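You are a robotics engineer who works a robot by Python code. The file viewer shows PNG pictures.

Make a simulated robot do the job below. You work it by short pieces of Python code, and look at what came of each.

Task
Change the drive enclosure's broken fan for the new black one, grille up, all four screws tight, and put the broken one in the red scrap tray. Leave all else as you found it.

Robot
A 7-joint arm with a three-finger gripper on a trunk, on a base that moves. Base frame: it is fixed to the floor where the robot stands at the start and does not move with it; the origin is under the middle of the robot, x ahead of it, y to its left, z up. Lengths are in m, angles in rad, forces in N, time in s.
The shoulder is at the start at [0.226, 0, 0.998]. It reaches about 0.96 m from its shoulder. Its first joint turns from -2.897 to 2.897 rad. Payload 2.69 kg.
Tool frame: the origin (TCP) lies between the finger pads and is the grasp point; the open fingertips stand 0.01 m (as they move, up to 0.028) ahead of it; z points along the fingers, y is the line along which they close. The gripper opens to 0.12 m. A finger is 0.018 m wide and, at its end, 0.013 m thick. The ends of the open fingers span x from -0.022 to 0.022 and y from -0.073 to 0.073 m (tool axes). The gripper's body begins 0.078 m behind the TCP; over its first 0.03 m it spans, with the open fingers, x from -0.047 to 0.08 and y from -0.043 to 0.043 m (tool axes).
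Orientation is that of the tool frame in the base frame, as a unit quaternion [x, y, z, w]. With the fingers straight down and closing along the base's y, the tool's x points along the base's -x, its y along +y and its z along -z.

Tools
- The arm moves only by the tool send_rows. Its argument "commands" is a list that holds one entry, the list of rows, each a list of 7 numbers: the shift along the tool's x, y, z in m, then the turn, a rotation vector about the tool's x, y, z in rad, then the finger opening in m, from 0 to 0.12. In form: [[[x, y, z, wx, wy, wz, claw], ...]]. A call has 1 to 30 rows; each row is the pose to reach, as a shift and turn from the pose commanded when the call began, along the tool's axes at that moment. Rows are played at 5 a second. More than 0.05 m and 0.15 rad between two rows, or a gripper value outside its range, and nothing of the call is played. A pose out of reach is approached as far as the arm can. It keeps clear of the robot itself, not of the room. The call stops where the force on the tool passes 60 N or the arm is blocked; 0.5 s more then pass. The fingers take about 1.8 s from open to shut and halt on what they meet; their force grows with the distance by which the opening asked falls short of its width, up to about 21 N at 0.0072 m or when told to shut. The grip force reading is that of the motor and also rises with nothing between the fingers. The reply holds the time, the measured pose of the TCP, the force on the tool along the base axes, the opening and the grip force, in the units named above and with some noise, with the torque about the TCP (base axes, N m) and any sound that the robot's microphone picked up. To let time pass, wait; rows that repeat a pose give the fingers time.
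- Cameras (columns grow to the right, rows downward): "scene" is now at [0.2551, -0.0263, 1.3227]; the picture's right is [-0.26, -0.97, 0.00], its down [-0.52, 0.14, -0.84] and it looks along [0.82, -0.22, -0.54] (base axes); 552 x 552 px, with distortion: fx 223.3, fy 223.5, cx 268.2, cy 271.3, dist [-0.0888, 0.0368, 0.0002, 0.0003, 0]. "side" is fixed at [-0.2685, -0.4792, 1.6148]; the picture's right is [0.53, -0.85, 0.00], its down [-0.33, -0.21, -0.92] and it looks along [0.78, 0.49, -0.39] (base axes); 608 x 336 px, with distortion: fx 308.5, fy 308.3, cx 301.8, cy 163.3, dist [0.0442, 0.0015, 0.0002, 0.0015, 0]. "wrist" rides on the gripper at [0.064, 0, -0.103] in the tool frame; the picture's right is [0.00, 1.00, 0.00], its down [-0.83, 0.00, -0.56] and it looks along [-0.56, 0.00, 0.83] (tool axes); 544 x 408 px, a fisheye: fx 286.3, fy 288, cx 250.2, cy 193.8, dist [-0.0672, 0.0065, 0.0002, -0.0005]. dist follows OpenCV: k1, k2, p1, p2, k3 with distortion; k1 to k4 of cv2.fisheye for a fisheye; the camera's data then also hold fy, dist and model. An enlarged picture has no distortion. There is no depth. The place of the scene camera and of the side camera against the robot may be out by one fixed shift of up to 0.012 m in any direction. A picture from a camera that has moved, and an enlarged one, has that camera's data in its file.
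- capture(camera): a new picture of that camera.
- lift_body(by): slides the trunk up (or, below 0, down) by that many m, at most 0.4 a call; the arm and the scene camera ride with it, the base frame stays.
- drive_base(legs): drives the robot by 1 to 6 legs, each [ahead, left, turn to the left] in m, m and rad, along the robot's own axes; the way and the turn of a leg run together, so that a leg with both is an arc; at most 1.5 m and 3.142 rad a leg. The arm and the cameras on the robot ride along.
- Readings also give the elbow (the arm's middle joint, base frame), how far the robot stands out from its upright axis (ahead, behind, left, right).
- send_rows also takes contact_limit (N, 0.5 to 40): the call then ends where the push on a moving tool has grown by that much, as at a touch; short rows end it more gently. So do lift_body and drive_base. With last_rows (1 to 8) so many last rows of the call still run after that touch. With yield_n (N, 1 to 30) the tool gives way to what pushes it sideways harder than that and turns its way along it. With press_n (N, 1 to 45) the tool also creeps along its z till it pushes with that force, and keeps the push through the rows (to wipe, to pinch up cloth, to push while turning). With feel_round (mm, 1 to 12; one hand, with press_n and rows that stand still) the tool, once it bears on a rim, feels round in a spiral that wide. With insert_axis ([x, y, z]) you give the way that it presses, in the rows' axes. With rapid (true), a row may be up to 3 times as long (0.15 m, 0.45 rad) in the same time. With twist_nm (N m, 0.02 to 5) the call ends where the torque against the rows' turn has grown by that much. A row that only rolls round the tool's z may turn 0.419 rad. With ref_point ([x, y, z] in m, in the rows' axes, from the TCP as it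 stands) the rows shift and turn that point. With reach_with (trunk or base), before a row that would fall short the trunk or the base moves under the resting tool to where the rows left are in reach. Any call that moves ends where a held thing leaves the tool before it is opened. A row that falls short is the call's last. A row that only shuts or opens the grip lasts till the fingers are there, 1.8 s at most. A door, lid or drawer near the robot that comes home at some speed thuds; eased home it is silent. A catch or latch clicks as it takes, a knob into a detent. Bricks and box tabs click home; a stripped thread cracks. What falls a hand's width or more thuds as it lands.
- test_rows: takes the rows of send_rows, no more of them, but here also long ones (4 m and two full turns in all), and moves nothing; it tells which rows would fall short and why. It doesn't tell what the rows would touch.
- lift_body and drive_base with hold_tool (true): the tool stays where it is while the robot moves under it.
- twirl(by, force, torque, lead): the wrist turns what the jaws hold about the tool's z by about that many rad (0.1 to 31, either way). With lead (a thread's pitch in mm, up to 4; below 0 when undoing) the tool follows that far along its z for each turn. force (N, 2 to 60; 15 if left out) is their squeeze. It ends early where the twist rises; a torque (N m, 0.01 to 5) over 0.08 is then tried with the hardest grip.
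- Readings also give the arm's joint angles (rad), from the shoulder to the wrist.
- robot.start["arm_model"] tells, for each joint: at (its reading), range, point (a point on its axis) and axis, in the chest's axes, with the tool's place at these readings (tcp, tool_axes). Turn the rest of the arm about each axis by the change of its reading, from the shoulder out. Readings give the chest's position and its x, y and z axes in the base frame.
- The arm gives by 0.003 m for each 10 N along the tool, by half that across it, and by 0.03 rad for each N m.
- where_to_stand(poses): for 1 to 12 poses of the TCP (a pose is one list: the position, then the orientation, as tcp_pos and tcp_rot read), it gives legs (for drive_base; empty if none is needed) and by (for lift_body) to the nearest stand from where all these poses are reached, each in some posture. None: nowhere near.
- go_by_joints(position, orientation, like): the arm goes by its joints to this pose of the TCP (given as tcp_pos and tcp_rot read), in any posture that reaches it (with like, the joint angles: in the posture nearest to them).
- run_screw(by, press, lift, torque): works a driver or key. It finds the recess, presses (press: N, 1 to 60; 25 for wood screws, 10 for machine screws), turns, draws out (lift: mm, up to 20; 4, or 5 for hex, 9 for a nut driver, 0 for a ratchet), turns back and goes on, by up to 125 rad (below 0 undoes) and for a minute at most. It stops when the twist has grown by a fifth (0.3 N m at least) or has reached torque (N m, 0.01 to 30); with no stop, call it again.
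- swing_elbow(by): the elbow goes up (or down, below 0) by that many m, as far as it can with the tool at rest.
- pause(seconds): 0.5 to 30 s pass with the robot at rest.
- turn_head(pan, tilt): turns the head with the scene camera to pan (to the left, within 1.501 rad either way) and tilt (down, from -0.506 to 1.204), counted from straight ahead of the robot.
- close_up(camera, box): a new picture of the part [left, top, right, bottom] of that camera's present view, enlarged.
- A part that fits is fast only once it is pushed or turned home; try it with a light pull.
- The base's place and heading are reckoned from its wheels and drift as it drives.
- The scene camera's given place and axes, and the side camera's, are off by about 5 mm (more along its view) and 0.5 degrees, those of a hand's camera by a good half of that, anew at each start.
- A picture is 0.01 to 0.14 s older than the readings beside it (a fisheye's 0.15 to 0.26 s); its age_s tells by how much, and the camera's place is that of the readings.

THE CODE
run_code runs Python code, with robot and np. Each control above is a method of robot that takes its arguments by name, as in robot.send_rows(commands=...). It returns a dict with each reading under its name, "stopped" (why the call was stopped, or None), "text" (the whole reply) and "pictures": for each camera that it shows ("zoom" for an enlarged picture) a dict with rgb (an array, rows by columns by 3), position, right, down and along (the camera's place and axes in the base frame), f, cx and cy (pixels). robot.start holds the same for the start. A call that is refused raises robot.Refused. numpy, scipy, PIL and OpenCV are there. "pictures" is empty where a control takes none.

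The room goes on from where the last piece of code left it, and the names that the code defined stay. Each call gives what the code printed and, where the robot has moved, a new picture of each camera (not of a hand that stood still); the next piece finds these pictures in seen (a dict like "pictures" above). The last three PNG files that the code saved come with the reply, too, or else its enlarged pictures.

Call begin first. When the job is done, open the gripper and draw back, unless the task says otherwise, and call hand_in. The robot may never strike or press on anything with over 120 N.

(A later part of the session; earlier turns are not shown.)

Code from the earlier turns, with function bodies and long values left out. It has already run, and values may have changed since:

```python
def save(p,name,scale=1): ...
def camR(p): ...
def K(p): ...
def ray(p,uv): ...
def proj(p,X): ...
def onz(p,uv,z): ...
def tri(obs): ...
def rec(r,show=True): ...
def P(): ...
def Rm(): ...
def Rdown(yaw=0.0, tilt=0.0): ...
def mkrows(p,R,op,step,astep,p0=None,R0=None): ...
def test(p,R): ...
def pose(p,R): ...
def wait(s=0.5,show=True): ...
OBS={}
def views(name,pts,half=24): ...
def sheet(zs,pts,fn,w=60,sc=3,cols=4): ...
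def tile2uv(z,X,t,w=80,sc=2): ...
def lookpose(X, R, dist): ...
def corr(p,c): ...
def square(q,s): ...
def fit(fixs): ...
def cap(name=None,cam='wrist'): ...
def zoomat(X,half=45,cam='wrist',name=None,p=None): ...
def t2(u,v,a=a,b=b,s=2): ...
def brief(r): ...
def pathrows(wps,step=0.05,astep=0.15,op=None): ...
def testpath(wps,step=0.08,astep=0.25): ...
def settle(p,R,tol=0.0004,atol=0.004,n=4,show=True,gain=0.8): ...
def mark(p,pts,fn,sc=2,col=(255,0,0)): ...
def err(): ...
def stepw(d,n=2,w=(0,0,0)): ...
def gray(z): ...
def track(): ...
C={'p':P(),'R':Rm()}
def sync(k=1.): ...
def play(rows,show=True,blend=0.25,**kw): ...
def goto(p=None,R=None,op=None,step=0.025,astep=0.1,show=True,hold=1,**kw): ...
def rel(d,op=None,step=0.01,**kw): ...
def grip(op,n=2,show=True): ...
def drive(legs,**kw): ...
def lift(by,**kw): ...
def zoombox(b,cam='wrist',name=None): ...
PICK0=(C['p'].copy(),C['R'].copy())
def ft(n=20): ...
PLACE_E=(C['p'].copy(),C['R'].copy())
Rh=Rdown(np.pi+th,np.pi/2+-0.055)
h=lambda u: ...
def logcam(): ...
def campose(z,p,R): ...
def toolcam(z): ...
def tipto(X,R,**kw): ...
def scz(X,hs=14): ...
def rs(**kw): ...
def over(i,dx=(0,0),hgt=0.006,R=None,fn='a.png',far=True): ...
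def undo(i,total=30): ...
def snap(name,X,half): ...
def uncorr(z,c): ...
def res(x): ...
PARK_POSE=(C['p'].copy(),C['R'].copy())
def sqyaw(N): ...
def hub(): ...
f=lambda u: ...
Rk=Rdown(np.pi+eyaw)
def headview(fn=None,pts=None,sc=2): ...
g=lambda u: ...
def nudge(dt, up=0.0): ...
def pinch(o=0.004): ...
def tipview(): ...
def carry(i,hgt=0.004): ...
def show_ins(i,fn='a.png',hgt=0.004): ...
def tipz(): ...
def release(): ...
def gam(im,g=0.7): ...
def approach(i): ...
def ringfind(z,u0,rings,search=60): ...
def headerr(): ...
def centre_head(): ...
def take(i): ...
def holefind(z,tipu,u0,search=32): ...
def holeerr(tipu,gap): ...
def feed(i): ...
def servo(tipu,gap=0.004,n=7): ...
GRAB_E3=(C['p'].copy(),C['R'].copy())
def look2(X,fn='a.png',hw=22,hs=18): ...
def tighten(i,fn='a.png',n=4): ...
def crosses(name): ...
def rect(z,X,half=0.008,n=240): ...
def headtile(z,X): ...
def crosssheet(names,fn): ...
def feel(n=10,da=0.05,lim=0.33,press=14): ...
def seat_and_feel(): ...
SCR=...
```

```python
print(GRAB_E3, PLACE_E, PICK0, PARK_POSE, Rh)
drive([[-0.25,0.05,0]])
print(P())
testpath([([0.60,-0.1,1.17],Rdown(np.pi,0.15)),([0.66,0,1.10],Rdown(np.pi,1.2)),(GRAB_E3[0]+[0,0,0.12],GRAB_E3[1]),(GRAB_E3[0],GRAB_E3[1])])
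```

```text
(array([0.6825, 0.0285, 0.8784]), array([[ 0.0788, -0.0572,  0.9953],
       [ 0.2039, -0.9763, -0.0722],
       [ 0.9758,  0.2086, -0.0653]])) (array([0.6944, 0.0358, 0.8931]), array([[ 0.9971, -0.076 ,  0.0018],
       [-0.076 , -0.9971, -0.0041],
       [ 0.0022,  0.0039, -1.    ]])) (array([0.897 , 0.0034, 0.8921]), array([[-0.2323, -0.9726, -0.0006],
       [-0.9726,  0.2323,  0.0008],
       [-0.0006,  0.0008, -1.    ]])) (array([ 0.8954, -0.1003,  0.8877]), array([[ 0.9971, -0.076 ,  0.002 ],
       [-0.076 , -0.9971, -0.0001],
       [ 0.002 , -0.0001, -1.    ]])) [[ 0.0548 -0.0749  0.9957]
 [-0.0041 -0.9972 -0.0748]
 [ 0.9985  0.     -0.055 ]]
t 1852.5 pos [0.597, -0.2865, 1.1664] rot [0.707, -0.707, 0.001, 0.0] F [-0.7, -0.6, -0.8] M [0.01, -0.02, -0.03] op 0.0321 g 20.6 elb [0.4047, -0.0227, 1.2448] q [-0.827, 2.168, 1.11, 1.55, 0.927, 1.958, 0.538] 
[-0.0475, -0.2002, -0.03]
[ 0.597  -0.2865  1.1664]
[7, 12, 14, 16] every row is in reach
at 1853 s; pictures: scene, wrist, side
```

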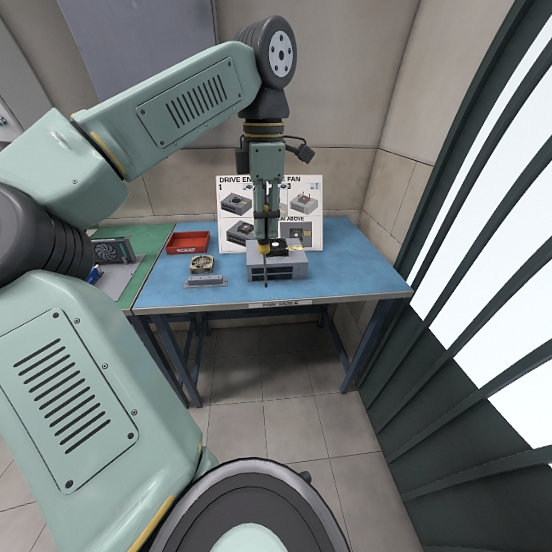

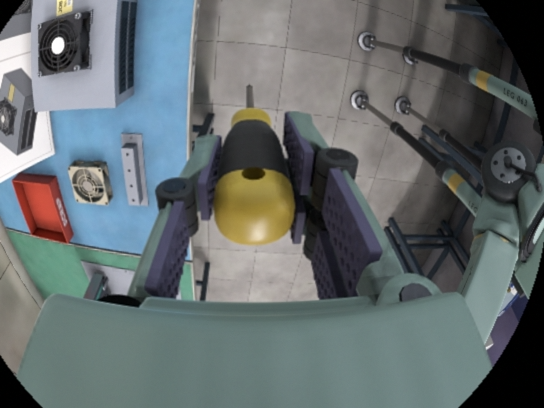

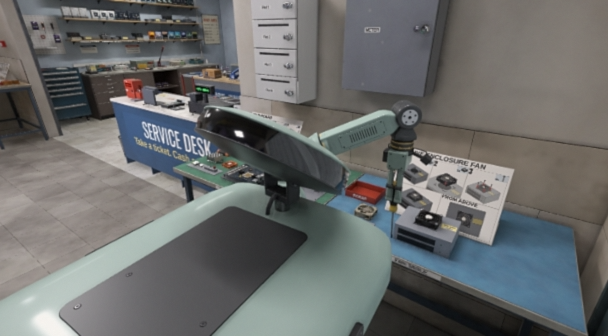

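```python
goto([0.60,-0.1,1.17],Rdown(np.pi,0.15),show=False)
goto([0.66,0,1.10],Rdown(np.pi,1.2),show=False)
goto(GRAB_E3[0]+[0,0,0.12],GRAB_E3[1])
print([k for k in OBS if 'held' in k]); o=OBS['held3']; print(o.keys(), o['position'])
save(o['rgb'],'a.png',2)
```

```text
t 1860.3 pos [0.6827, 0.0278, 0.9974] rot [0.728, 0.052, 0.677, 0.094] F [-0.1, -0.1, -1.1] M [0.04, 0.07, 0.03] op 0.0321 g 20.9 elb [0.1466, 0.0817, 0.8157] q [-1.831, 0.902, 1.269, 2.271, 2.236, 0.7, -0.421] joints allow a turn about the tool's z of: [4.363, -2.967]
['held0', 'held0z', 'held1z', 'held3', 'held3z']
dict_keys(['position', 'right', 'down', 'along', 'f', 'cx', 'cy', 'fy', 'dist', 'model', 'age_s', 'rgb']) [0.582  0.0507 0.9473]
at 1860 s; pictures: scene, wrist, side, a.png
```

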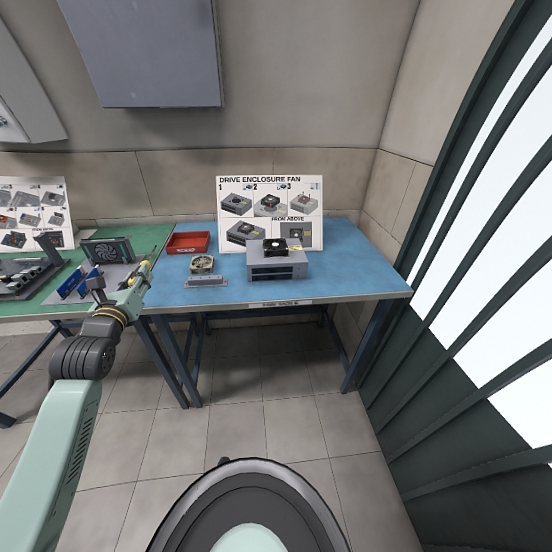

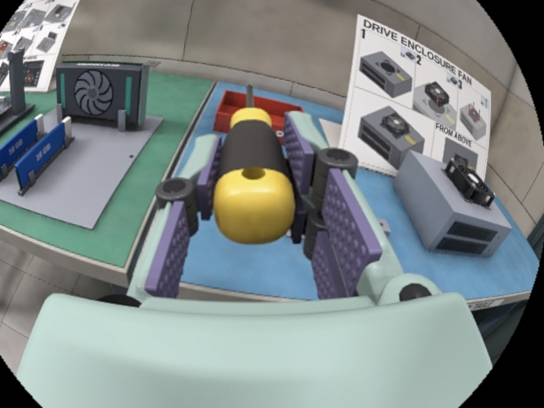

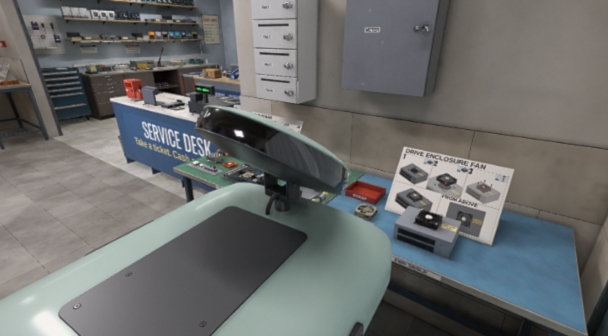

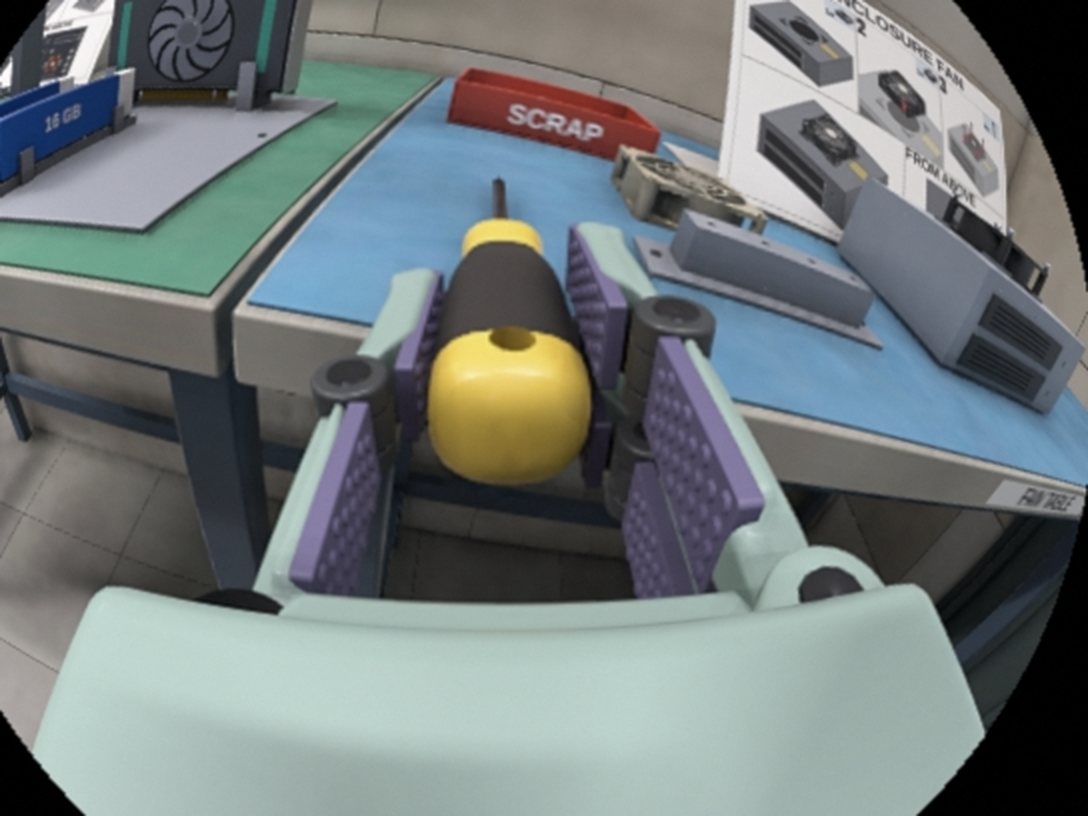

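```python
goto(GRAB_E3[0]+[0,0,0.03],GRAB_E3[1],step=0.015); wait(0.5,False)
w=cap('lay4','wrist'); print(type(w))
save(OBS['lay4']['rgb'],'a.png',2)
```

```text
t 1861.9 pos [0.6805, 0.0288, 0.9085] rot [0.727, 0.05, 0.678, 0.097] F [0.1, 0.2, -0.5] M [-0.01, 0.03, -0.01] op 0.0321 g 20.9 elb [0.1156, 0.042, 0.774] q [-1.986, 0.78, 1.518, 2.224, 2.251, 0.541, -0.232] joints allow a turn about the tool's z of: [4.014, -3.316]
<class 'dict'>
at 1862 s; pictures: scene, wrist, side, a.png
```

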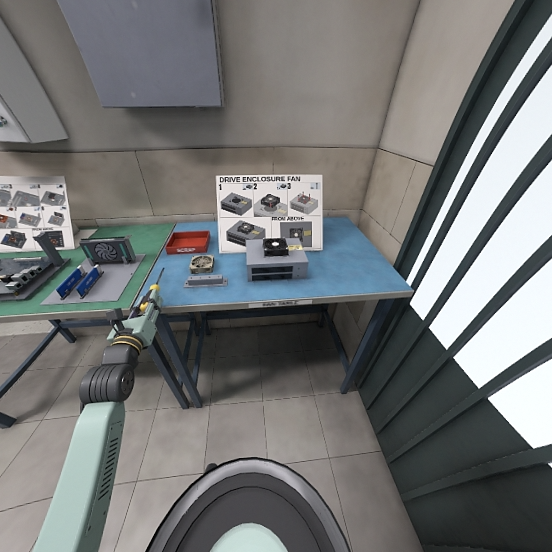

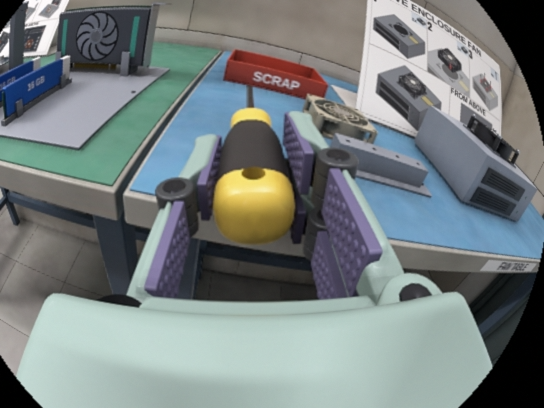

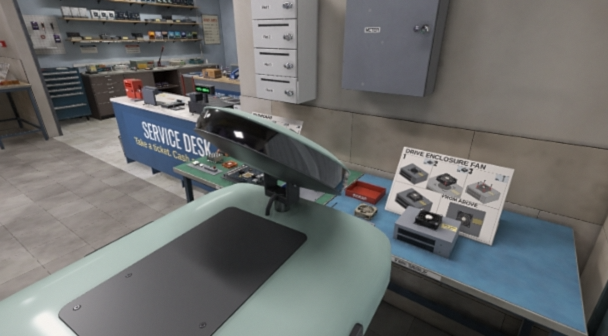

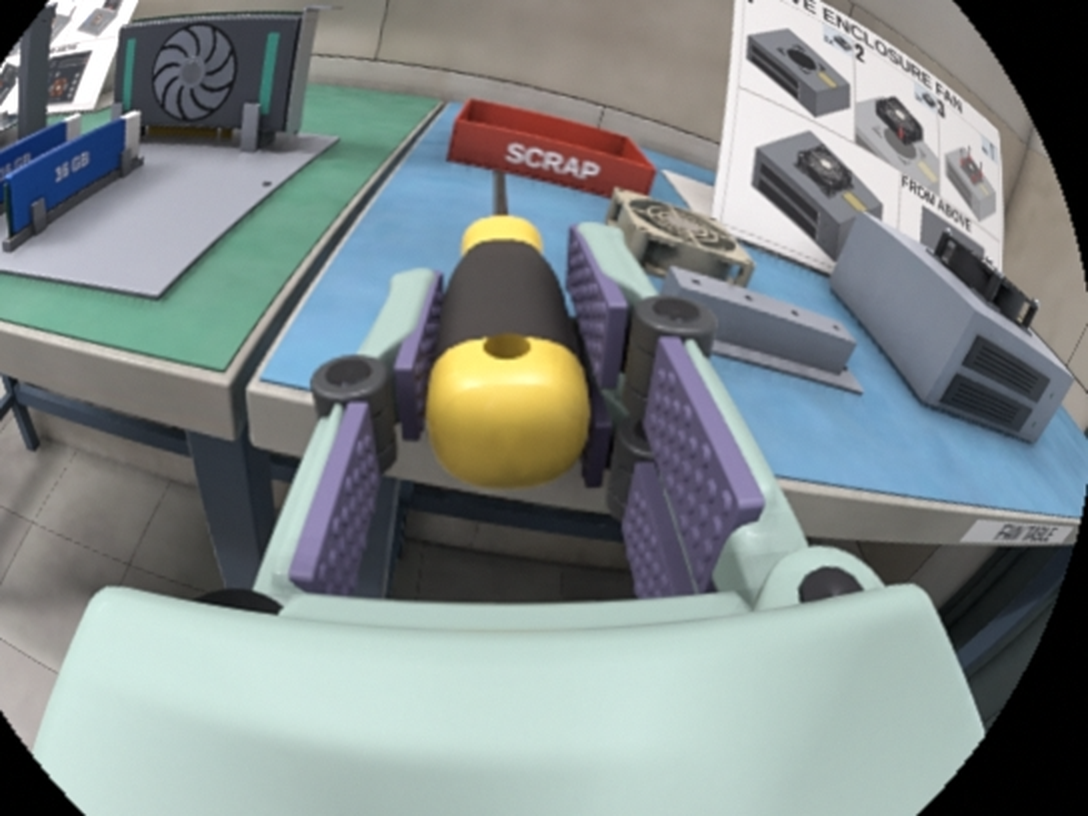

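```python
a=OBS['held3']; b=OBS['lay4']
for ua,ub in [((246,301),(261,380)),((209,295),(224,371)),((146,229),(160,297)),((881,347),(862,393))]:
    A=onz(a,h(ua),0.86); B=onz(b,h(ub),0.86); print(A,B,B-A)
print(P(),C['p'])
```

```text
[0.7223 0.0989 0.86  ] [0.7233 0.0957 0.86  ] [ 0.001  -0.0032  0.    ]
[0.7231 0.1118 0.86  ] [0.725  0.1098 0.86  ] [ 0.0018 -0.002   0.    ]
[0.7657 0.1585 0.86  ] [0.7654 0.1552 0.86  ] [-0.0003 -0.0034  0.    ]
[ 0.7835 -0.1966  0.86  ] [ 0.7822 -0.199   0.86  ] [-0.0013 -0.0024  0.    ]
[0.6806 0.0287 0.9087] [0.682  0.0286 0.9084]
at 1862 s; pictures: none, as the robot has not moved
```

```python
goto([0.6820,0.0258,0.889],GRAB_E3[1],step=0.005)
r=rel([0,0,-0.015],step=0.001,contact_limit=1.8)
wait(0.5)
z=robot.close_up(camera='scene',box=[120,265,180,325])['pictures']['zoom']; save(z['rgb'],'a.png',1.5)
```

```text
t 1863.7 pos [0.6804, 0.0261, 0.8883] rot [0.727, 0.051, 0.678, 0.096] F [-0.3, 0.3, -1.1] M [-0.02, 0.05, 0.02] op 0.0321 g 20.4 elb [0.1139, 0.0362, 0.7696] q [-2.019, 0.759, 1.574, 2.211, 2.253, 0.51, -0.194] joints allow a turn about the tool's z of: [4.014, -3.316]
t 1867.1 pos [0.6806, 0.0253, 0.8778] rot [0.727, 0.051, 0.678, 0.095] F [0.4, 0.1, 0.0] M [-0.03, 0.0, 0.0] op 0.0321 g 21.4 elb [0.1116, 0.0306, 0.7667] q [-2.037, 0.75, 1.606, 2.203, 2.253, 0.489, -0.171] joints allow a turn about the tool's z of: [4.014, -3.316] | stopped in row 14: the force on the tool changed by as much as was asked; the commanded pose now lies on the row's line, as far along as the tool got
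t 1867.6 pos [0.6806, 0.0253, 0.8778] rot [0.727, 0.051, 0.678, 0.095] F [-0.1, -0.7, 0.4] M [0.02, 0.0, -0.02] op 0.0321 g 21.1 elb [0.1116, 0.0306, 0.7667] q [-2.037, 0.75, 1.606, 2.203, 2.253, 0.489, -0.171] mean force: [0.42, 0.16, 0.57]
at 1868 s; pictures: scene, wrist, side, a.png
```

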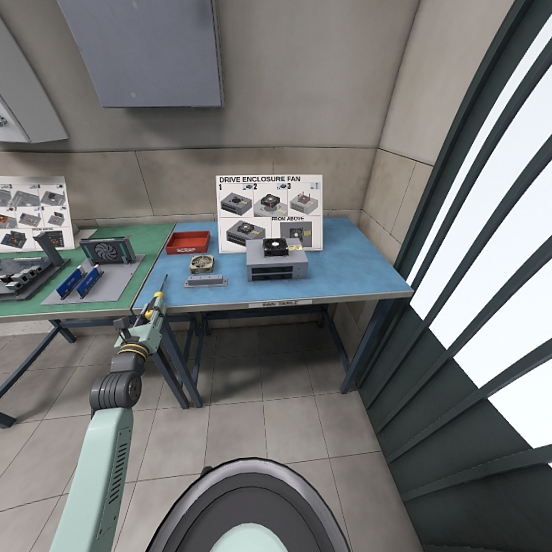

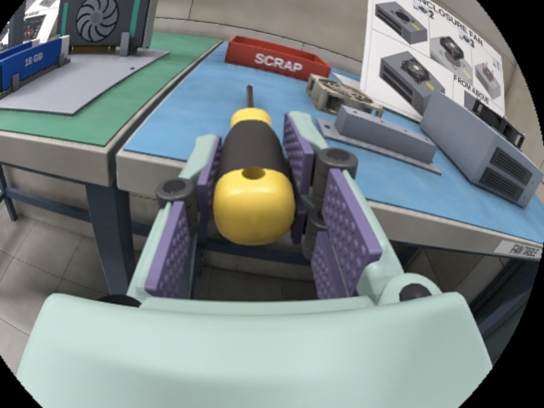

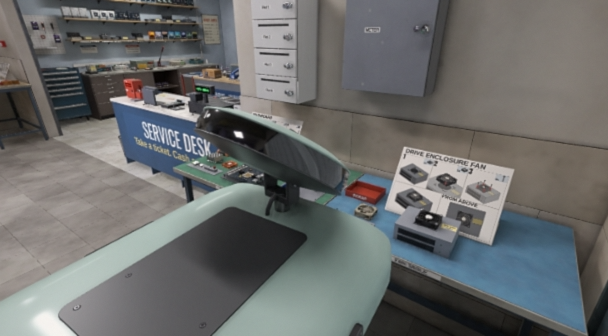

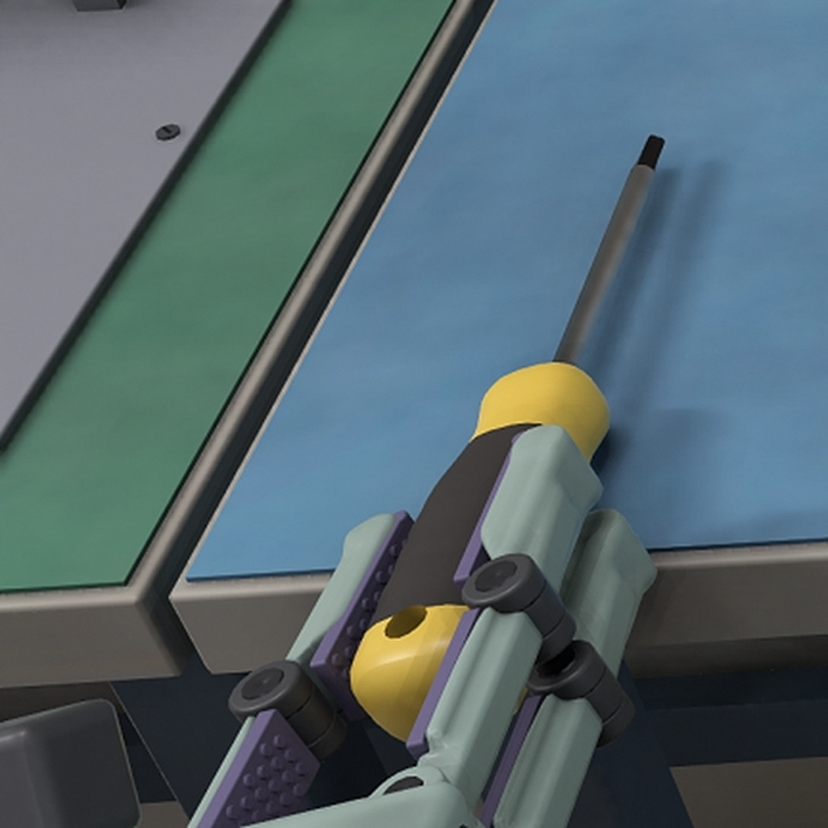

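```python
grip(0.029,3,False); 
for o in (0.033,0.037,0.041): grip(o,2,False)
wait(0.5)
z=robot.close_up(camera='scene',box=[120,265,180,325])['pictures']['zoom']; save(z['rgb'],'a.png',1.5)
```

```text
t 1871.1 pos [0.6806, 0.0253, 0.8777] rot [0.727, 0.052, 0.678, 0.096] F [-0.2, 0.4, 0.1] M [-0.03, 0.0, 0.0] op 0.0415 g 0.0 elb [0.1116, 0.0306, 0.7667] q [-2.037, 0.75, 1.606, 2.203, 2.253, 0.49, -0.171] mean force: [0.09, 0.24, -0.47]
at 1871 s; pictures: scene, wrist, side, a.png
```

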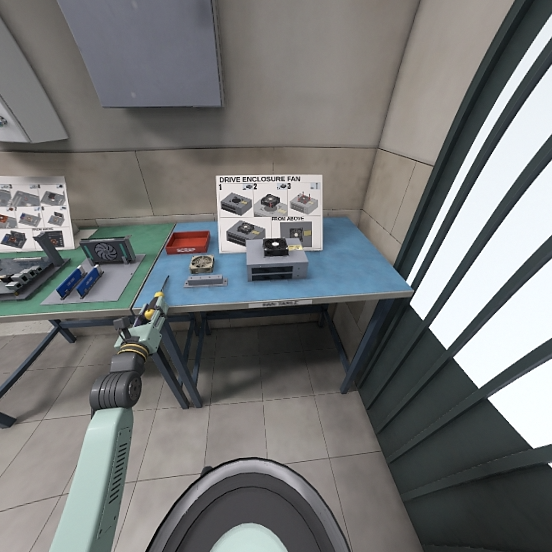

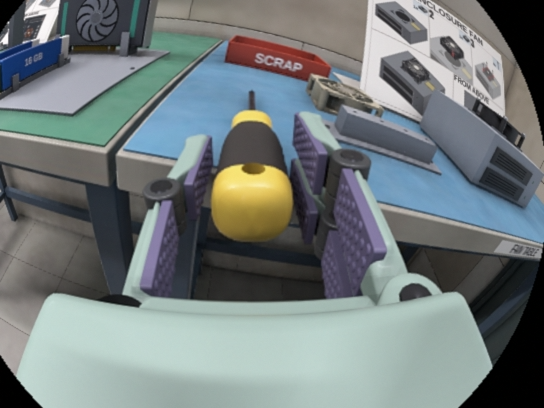

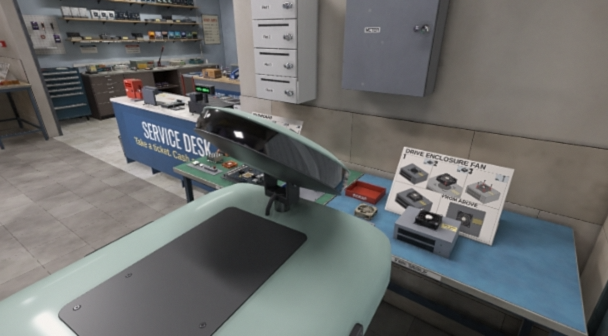

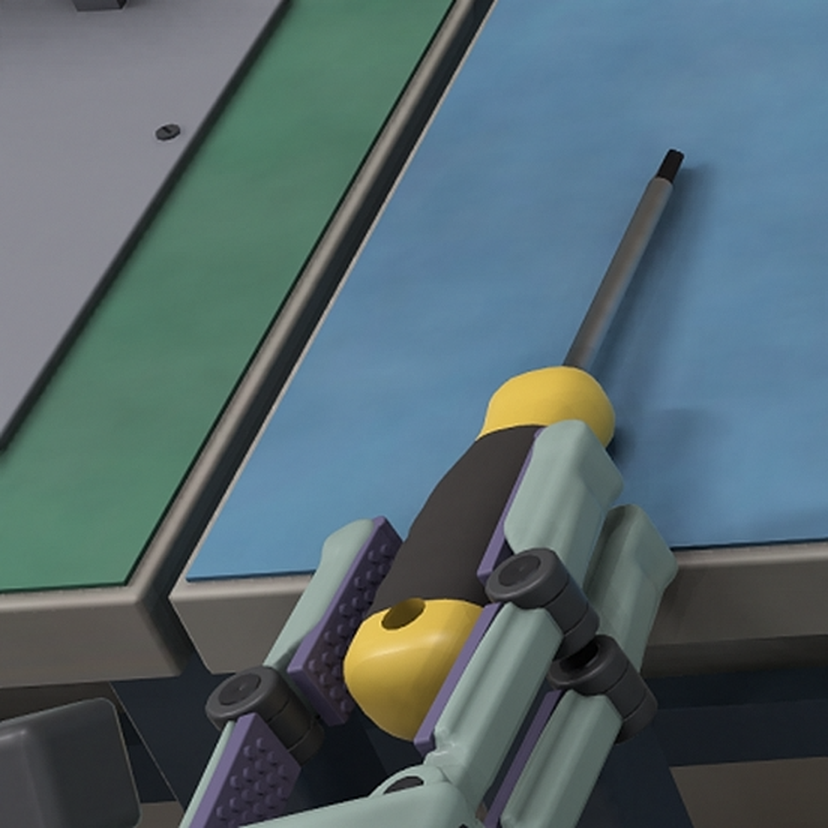

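```python
for o in (0.048,0.056): grip(o,2,False)
rel(-0.07*C['R'][:,2],step=0.008,show=False)
goto([0.605,0.033,0.95],Rh,show=False)
goto([0.67,0.035,1.0],Rh,show=False)
goto([0.66,0,1.10],Rdown(np.pi,1.2),show=False)
goto([0.60,-0.1,1.10],Rdown(np.pi,0))
z=robot.close_up(camera='scene',box=[120,265,180,325])['pictures']['zoom']; save(z['rgb'],'a.png',1.5)
```

```text
t 1883.4 pos [0.5984, -0.0992, 1.1024] rot [1.0, -0.001, -0.002, 0.0] F [-0.3, -0.4, 0.2] M [0.0, 0.02, 0.0] op 0.0564 g 0.0 elb [0.3235, 0.0857, 1.1927] q [-1.236, 1.991, 1.108, 1.686, 1.063, 1.939, -0.674] joints allow a turn about the tool's z of: [3.665, -0.349]
at 1883 s; pictures: scene, wrist, side, a.png
```

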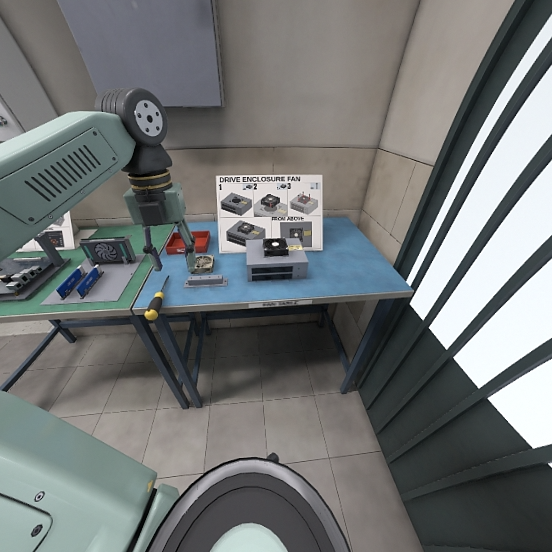

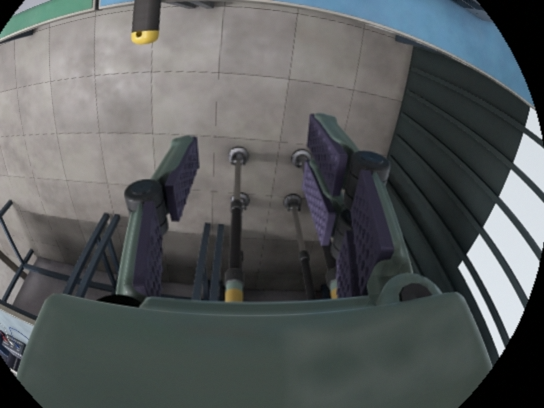

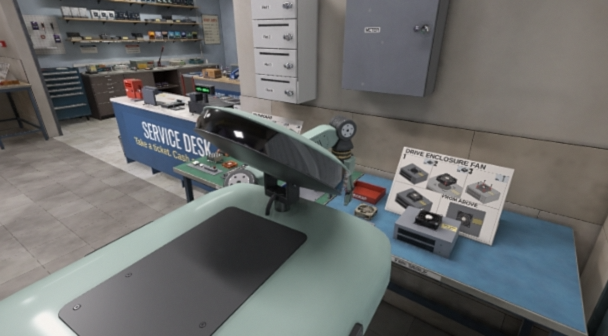

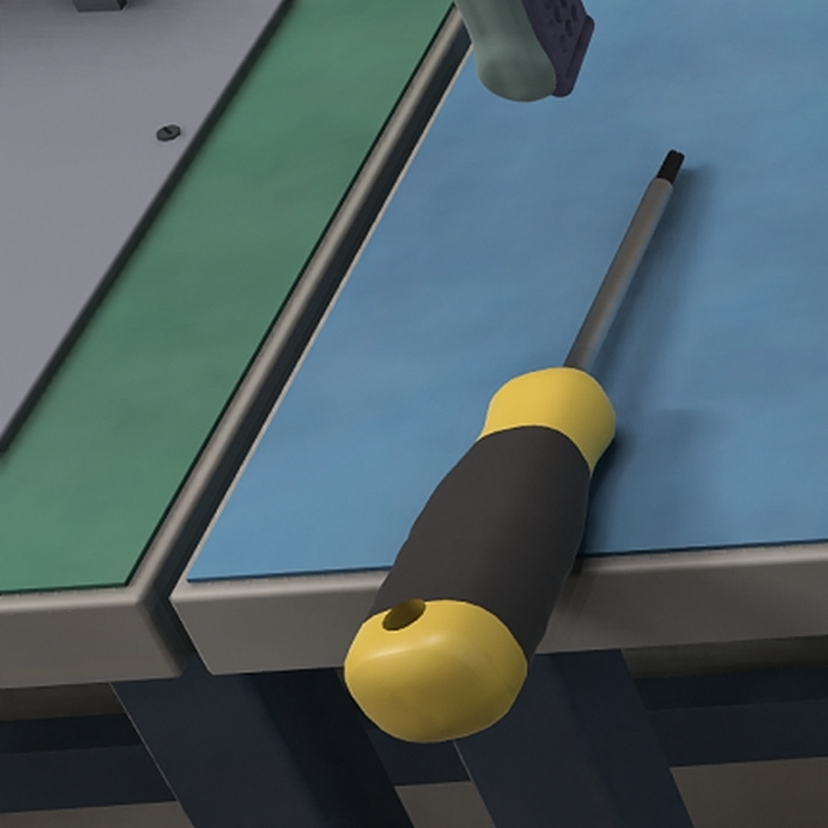

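```python
drive([[0.25,0.01,0]])
Rk2=Rdown(np.pi-0.075,0)
print(P(), Rk)
testpath([([0.93,-0.09,1.06],Rk2),([0.8954,-0.1003,0.8877],Rk2),([0.8954,-0.1003,0.98],Rk2),([1.064,-0.037,0.98],Rk2),([1.064,-0.037,0.89],Rk2)])
goto([0.92,-0.08,1.08],Rk2,op=0.1); wait(0.5,False)
w=cap('of1','wrist'); save(w['rgb'],'a.png',2)
```

```text
t 1885.5 pos [0.852, -0.0995, 1.101] rot [1.0, -0.003, -0.001, 0.0] F [-0.6, -0.7, -0.4] M [-0.02, -0.02, 0.01] op 0.0564 g 0.1 elb [0.5741, 0.0862, 1.1925] q [-1.237, 1.991, 1.108, 1.688, 1.065, 1.937, -0.675] 
[0.2025, -0.1986, -0.031]
[ 0.852  -0.0995  1.101 ] [[ 0.997  -0.0769  0.    ]
 [-0.0769 -0.997   0.    ]
 [ 0.      0.     -1.    ]]
[2, 5, 7, 10, 12] every row is in reach
t 1886.6 pos [0.9187, -0.0805, 1.0776] rot [0.999, -0.036, 0.0, 0.001] F [-0.1, 0.0, -0.1] M [0.01, -0.03, 0.01] op 0.0993 g 0.0 elb [0.6206, 0.0656, 1.1756] q [-1.101, 1.955, 1.227, 1.482, 1.19, 1.922, -0.478] joints allow a turn about the tool's z of: [3.491, -2.618]
at 1887 s; pictures: scene, wrist, side, a.png
```

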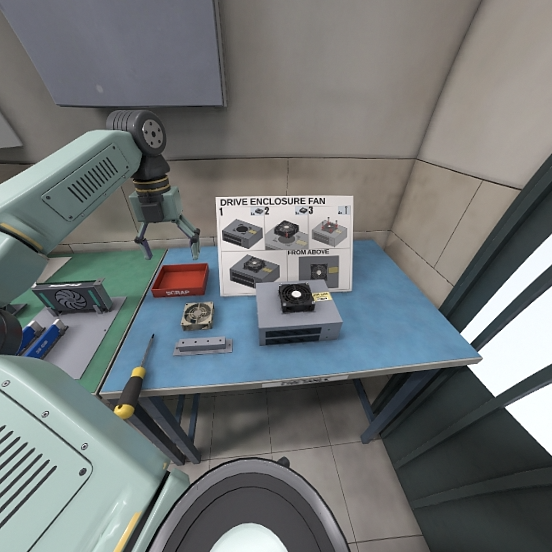

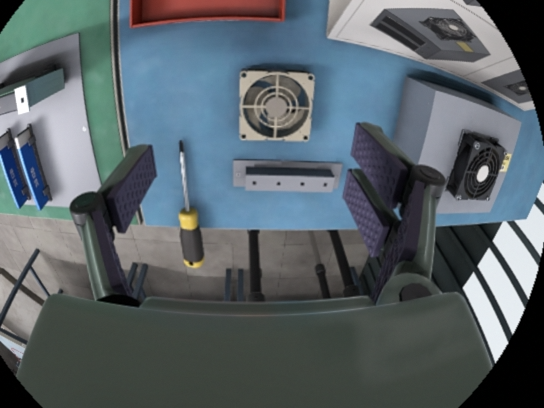

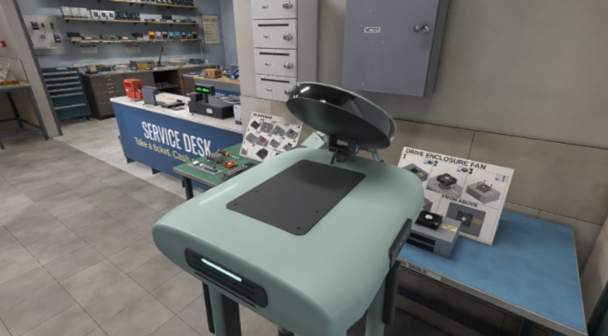

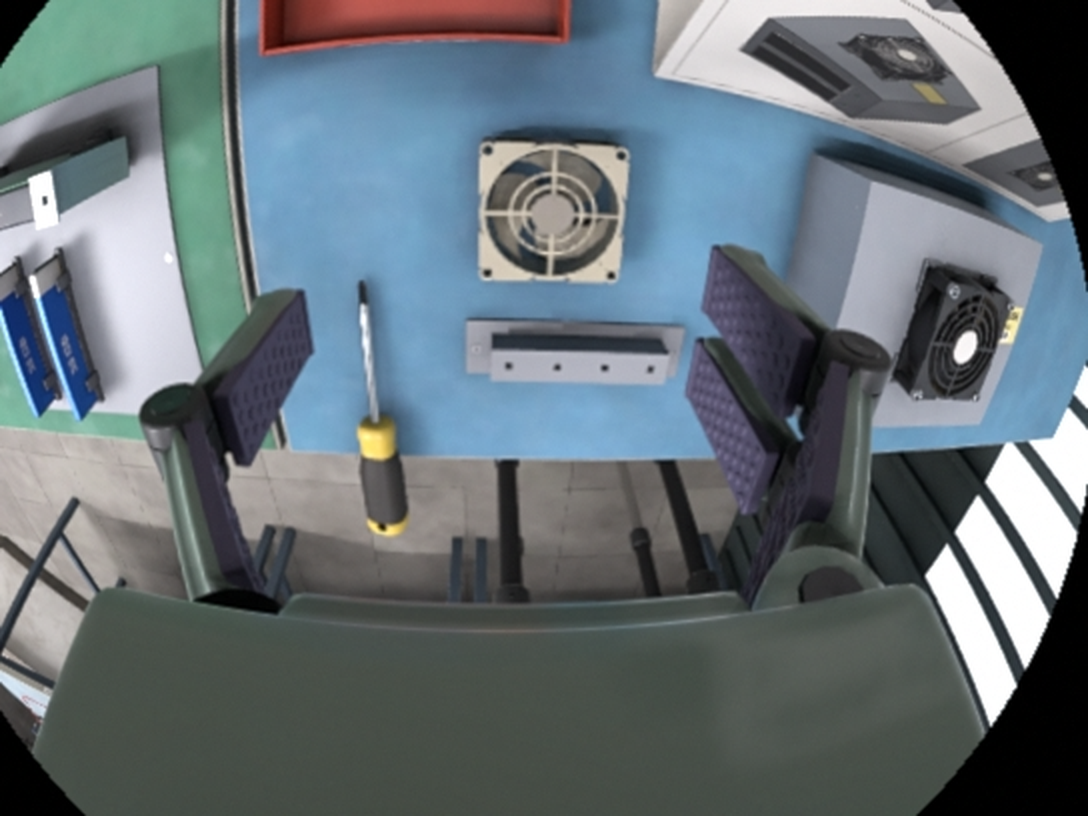

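```python
w=OBS['of1']
hs=np.array([onz(w,h(u),0.885) for u in [(489,151),(621,156),(610,276),(488,274)]]); print(hs, hs.mean(0), [np.linalg.norm(hs[i]-hs[(i+1)%4]) for i in range(4)])
print('yaw',np.arctan2(*( (hs[0]-hs[3])+(hs[1]-hs[2]))[[1,0]]))
print('tray front rim',onz(w,h((262,54)),0.894),onz(w,h((569,43)),0.894))
print('driver tip',onz(w,h((362,282)),0.864),'rear',onz(w,h((388,535)),0.88))
print('sign foot',onz(w,h((656,76)),0.86))
goto([1.0,-0.04,1.08],Rk2); wait(0.5,False)
w=cap('tr1','wrist'); save(w['rgb'],'a.png',2)
```

```text
[[ 0.9331 -0.0732  0.885 ]
 [ 0.9284 -0.1428  0.885 ]
 [ 0.8583 -0.1372  0.885 ]
 [ 0.8627 -0.068   0.885 ]] [ 0.8956 -0.1053  0.885 ] [np.float64(0.06978221116288137), np.float64(0.07032714534422826), np.float64(0.06932270743669582), np.float64(0.07051568641466568)]
yaw -0.07681182941688743
tray front rim [1.006  0.0405 0.894 ] [ 0.9908 -0.1161  0.894 ]
driver tip [0.8556 0.0107 0.864 ] rear [0.649  0.0279 0.88  ]
sign foot [ 0.9733 -0.1695  0.86  ]
t 1888.4 pos [0.9996, -0.0379, 1.083] rot [0.999, -0.036, 0.0, 0.002] F [-0.4, 0.2, -0.3] M [0.0, -0.04, 0.0] op 0.0993 g 0.1 elb [0.6706, 0.0205, 1.1772] q [-0.888, 1.969, 1.349, 1.037, 1.314, 1.951, -0.206] joints allow a turn about the tool's z of: [3.142, -2.793]
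at 1889 s; pictures: scene, wrist, side, a.png
```

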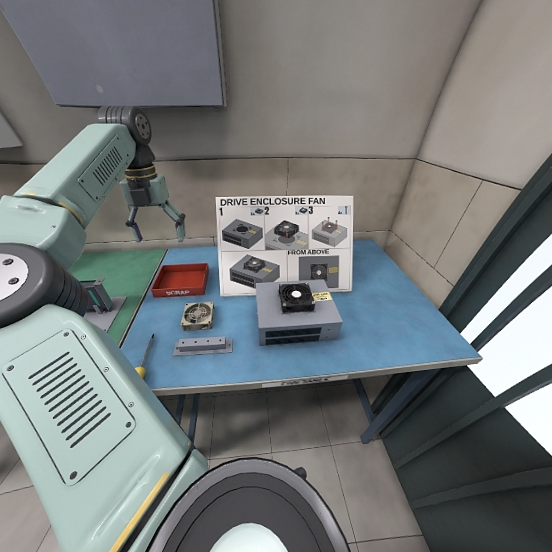

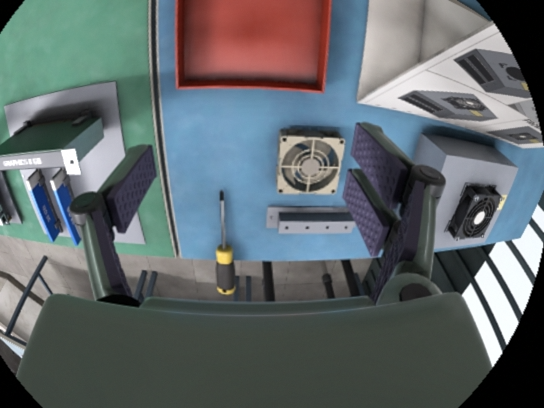

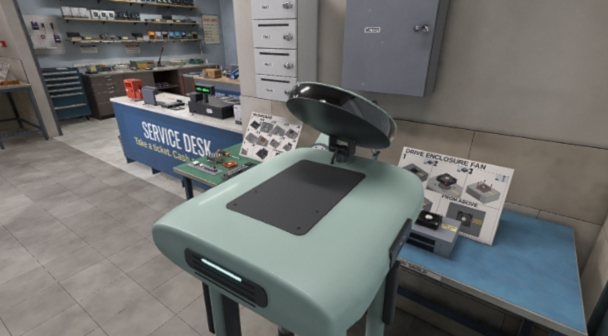

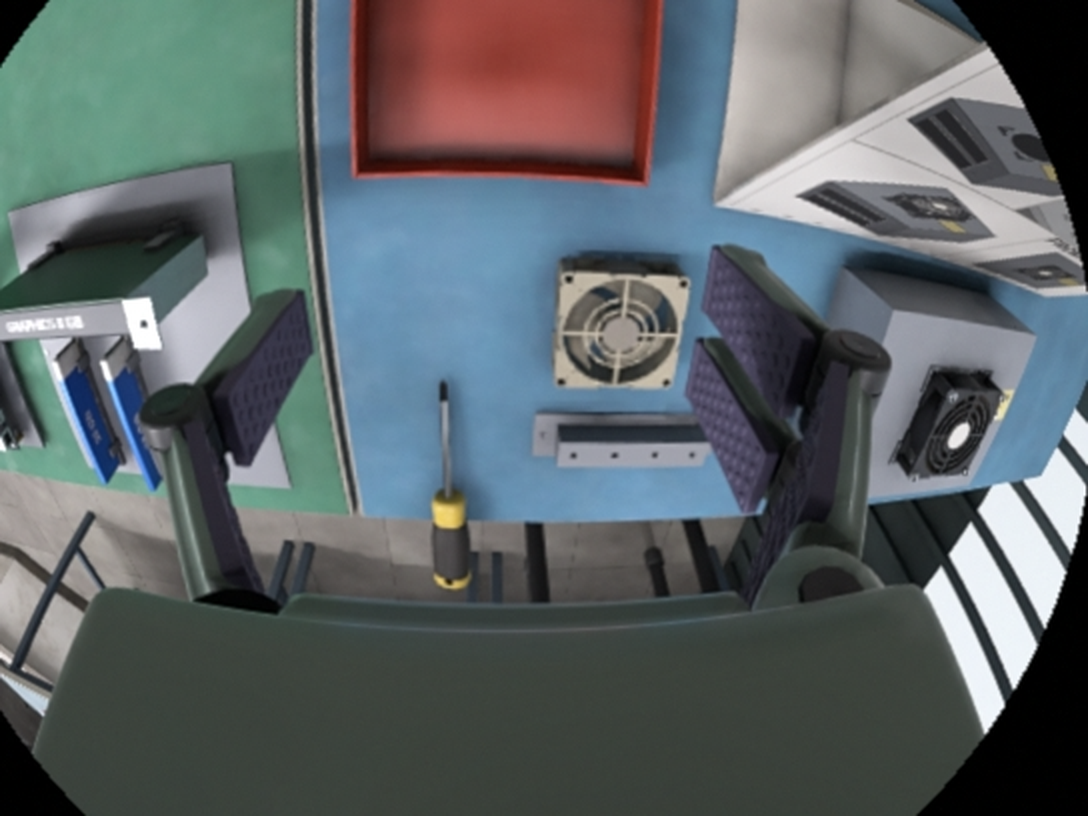

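```python
w=OBS['tr1']
print('tray front rim',onz(w,h((354,178)),0.894),onz(w,h((648,185)),0.894))
hs2=np.array([onz(w,h(u),0.885) for u in [(566,278),(680,284),(666,383),(562,381)]]); print(hs2.mean(0))
print([ (k,np.round(v['position'],3)) for k,v in OBS.items() if isinstance(v,dict) and 'rgb' in v and v['rgb'].shape[0]==552 and v['f']<300])
s0=robot.start['pictures']['scene']; s1=seen['scene']
print(s0['position'],s1['position'])
save(np.hstack([s0['rgb'],s1['rgb']]),'a.png',1.5)
```

```text
tray front rim [1.0059 0.0402 0.894 ] [ 0.9921 -0.117   0.894 ]
[ 0.8964 -0.1053  0.885 ]
[]
[ 0.2551 -0.0263  1.3227] [ 0.4582 -0.2209  1.3464]
at 1889 s; pictures: a.png
```

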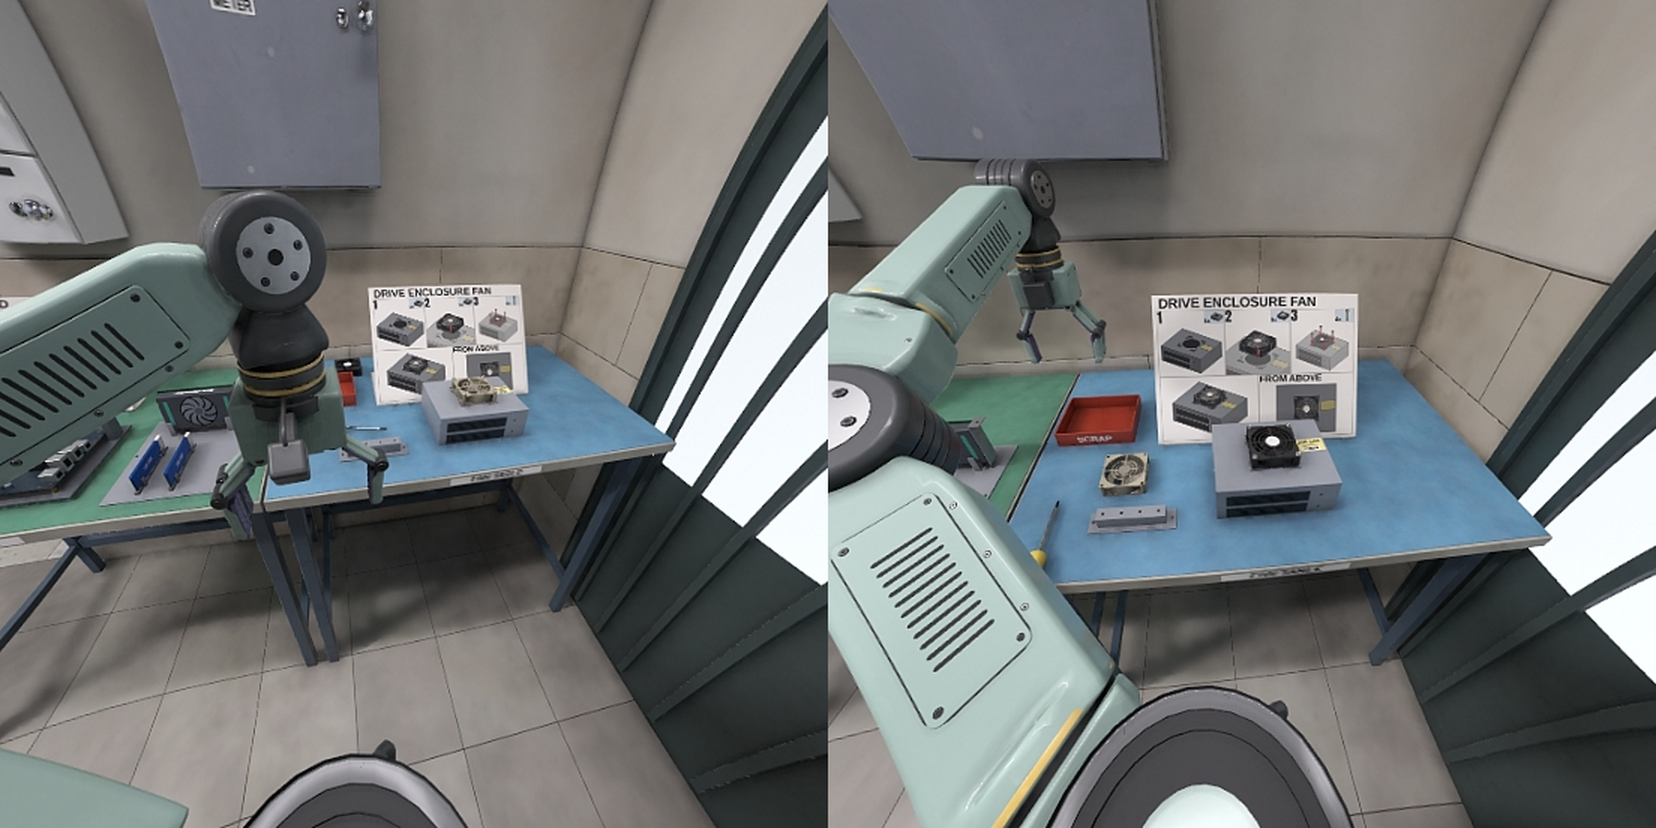

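```python
for a_,b_ in [((379,186),(1163-828,158)),((202,187),(914-828,157))]:
    print(tri([(s0,np.array(a_)/1.5),(s1,np.array(b_)/1.5)]))
FO=np.array([0.896,-0.1053,0.8877])
goto([0.92,-0.09,1.03],Rk2,show=False)
goto(FO+[0,0,0.055],Rk2,op=0.1); wait(0.5,False)
w=cap('of2','wrist'); save(w['rgb'],'a.png',2)
```

```text
(array([ 1.2852, -0.2358,  1.3565]), [array([0.1, 0.6]), array([-0.2, -0.8])])
(array([1.2581, 0.1963, 1.3582]), [array([0.1, 0.4]), array([-0.3, -0.5])])
t 1891.5 pos [0.8958, -0.1038, 0.9403] rot [0.999, -0.04, 0.002, 0.0] F [-0.2, 0.2, 0.3] M [0.02, -0.04, -0.01] op 0.0993 g 0.1 elb [0.6043, 0.0993, 1.1128] q [-1.182, 1.78, 1.353, 1.815, 1.314, 1.724, -0.63] joints allow a turn about the tool's z of: [3.665, -2.443]
at 1892 s; pictures: scene, wrist, side, a.png
```

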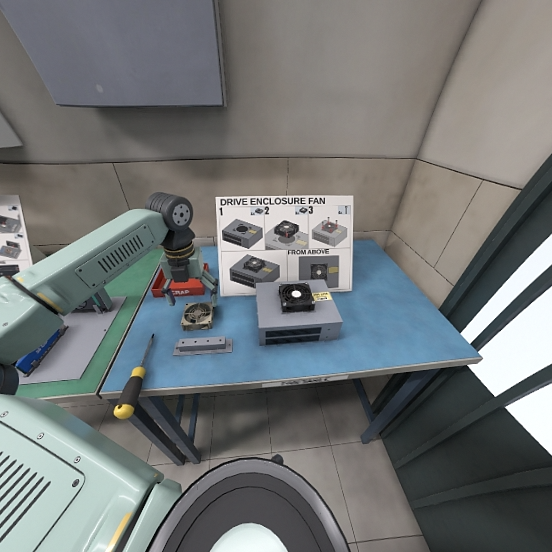

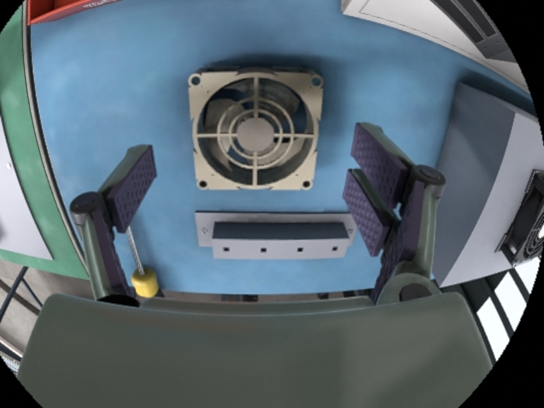

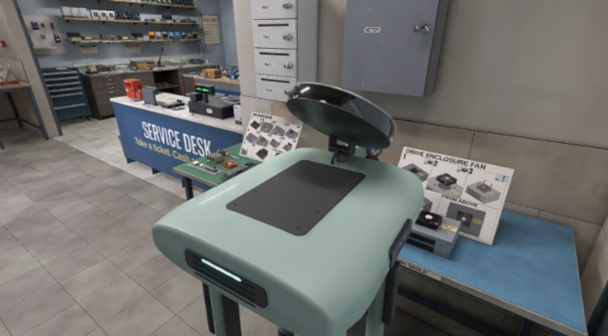

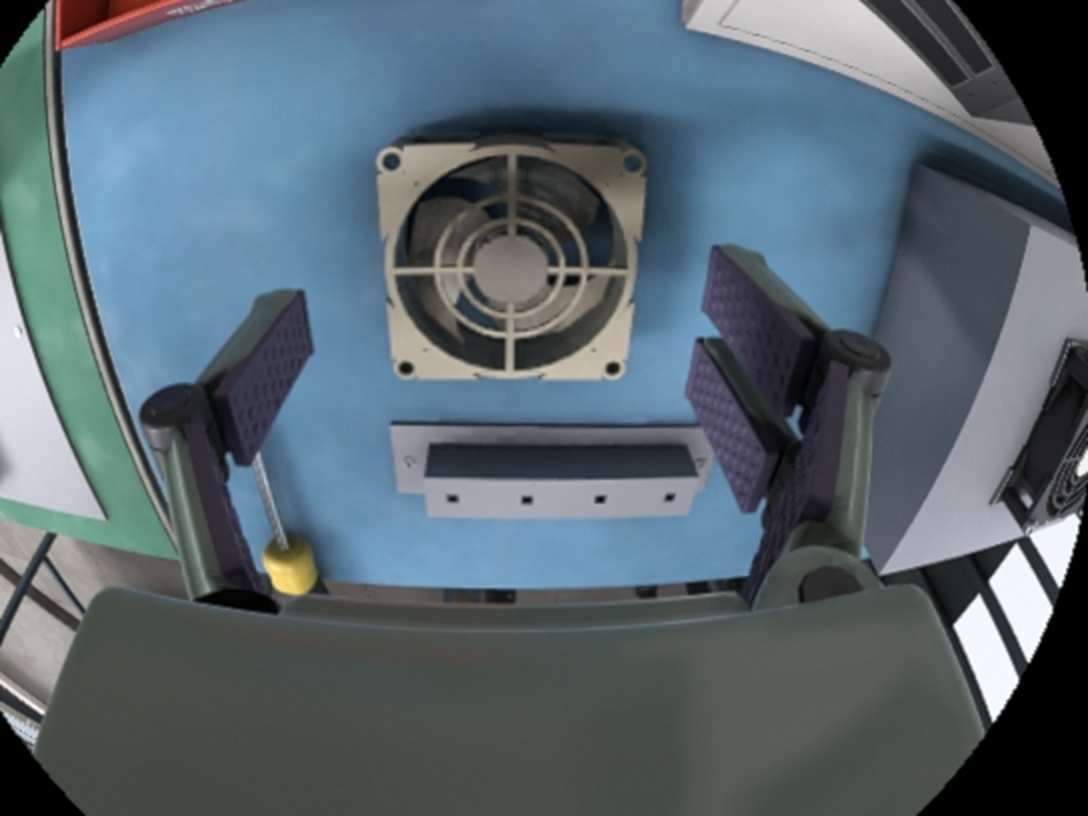

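```python
w=OBS['of2']
hs3=np.array([onz(w,h(u),0.885) for u in [(391,161),(631,162),(613,369),(406,369)]]); print(hs3.mean(0))
r=goto(FO,Rk2,step=0.005,contact_limit=4)
if not r['stopped']:
    grip(0.086,2,False); grip(0.072,4)
    rel([0,0,0.012],step=0.004); rel([0,0,0.06],step=0.012); wait(0.5)
```

```text
[ 0.8968 -0.1065  0.885 ]
t 1894.6 pos [0.8954, -0.1051, 0.8873] rot [0.999, -0.04, 0.002, 0.0] F [-0.4, -0.2, 1.2] M [0.01, 0.01, 0.03] op 0.0993 g 0.0 elb [0.6071, 0.1076, 1.0866] q [-1.192, 1.717, 1.436, 1.868, 1.391, 1.653, -0.646] joints allow a turn about the tool's z of: [3.665, -2.443]
t 1897.2 pos [0.8962, -0.1056, 0.8887] rot [0.999, -0.039, 0.002, 0.0] F [0.7, -0.1, 2.5] M [-0.19, -0.02, -0.08] op 0.08 g 20.4 elb [0.6057, 0.1056, 1.0872] q [-1.192, 1.719, 1.436, 1.866, 1.391, 1.655, -0.648] mean force: [-0.23, -1.11, 1.9] | joints allow a turn about the tool's z of: [3.665, -2.443]
t 1898.2 pos [0.8964, -0.1056, 0.9001] rot [0.999, -0.038, 0.0, -0.004] F [0.6, 1.3, -0.8] M [-0.01, 0.01, -0.02] op 0.08 g 20.4 elb [0.6059, 0.1026, 1.0936] q [-1.185, 1.737, 1.421, 1.857, 1.374, 1.67, -0.651] joints allow a turn about the tool's z of: [3.665, -2.443]
t 1899.7 pos [0.8978, -0.1054, 0.9595] rot [0.999, -0.038, 0.0, -0.004] F [0.2, 0.8, -0.4] M [0.03, 0.01, -0.01] op 0.08 g 20.5 elb [0.6038, 0.0972, 1.124] q [-1.175, 1.813, 1.335, 1.792, 1.283, 1.744, -0.632] joints allow a turn about the tool's z of: [3.665, -2.443]
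t 1900.2 pos [0.8977, -0.1053, 0.9593] rot [0.999, -0.038, 0.0, -0.002] F [0.4, 0.7, -1.0] M [-0.01, 0.01, -0.02] op 0.08 g 20.6 elb [0.6038, 0.0972, 1.124] q [-1.175, 1.813, 1.335, 1.792, 1.283, 1.744, -0.632] mean force: [-0.15, 0.1, -1.06]
at 1900 s; pictures: scene, wrist, side
```

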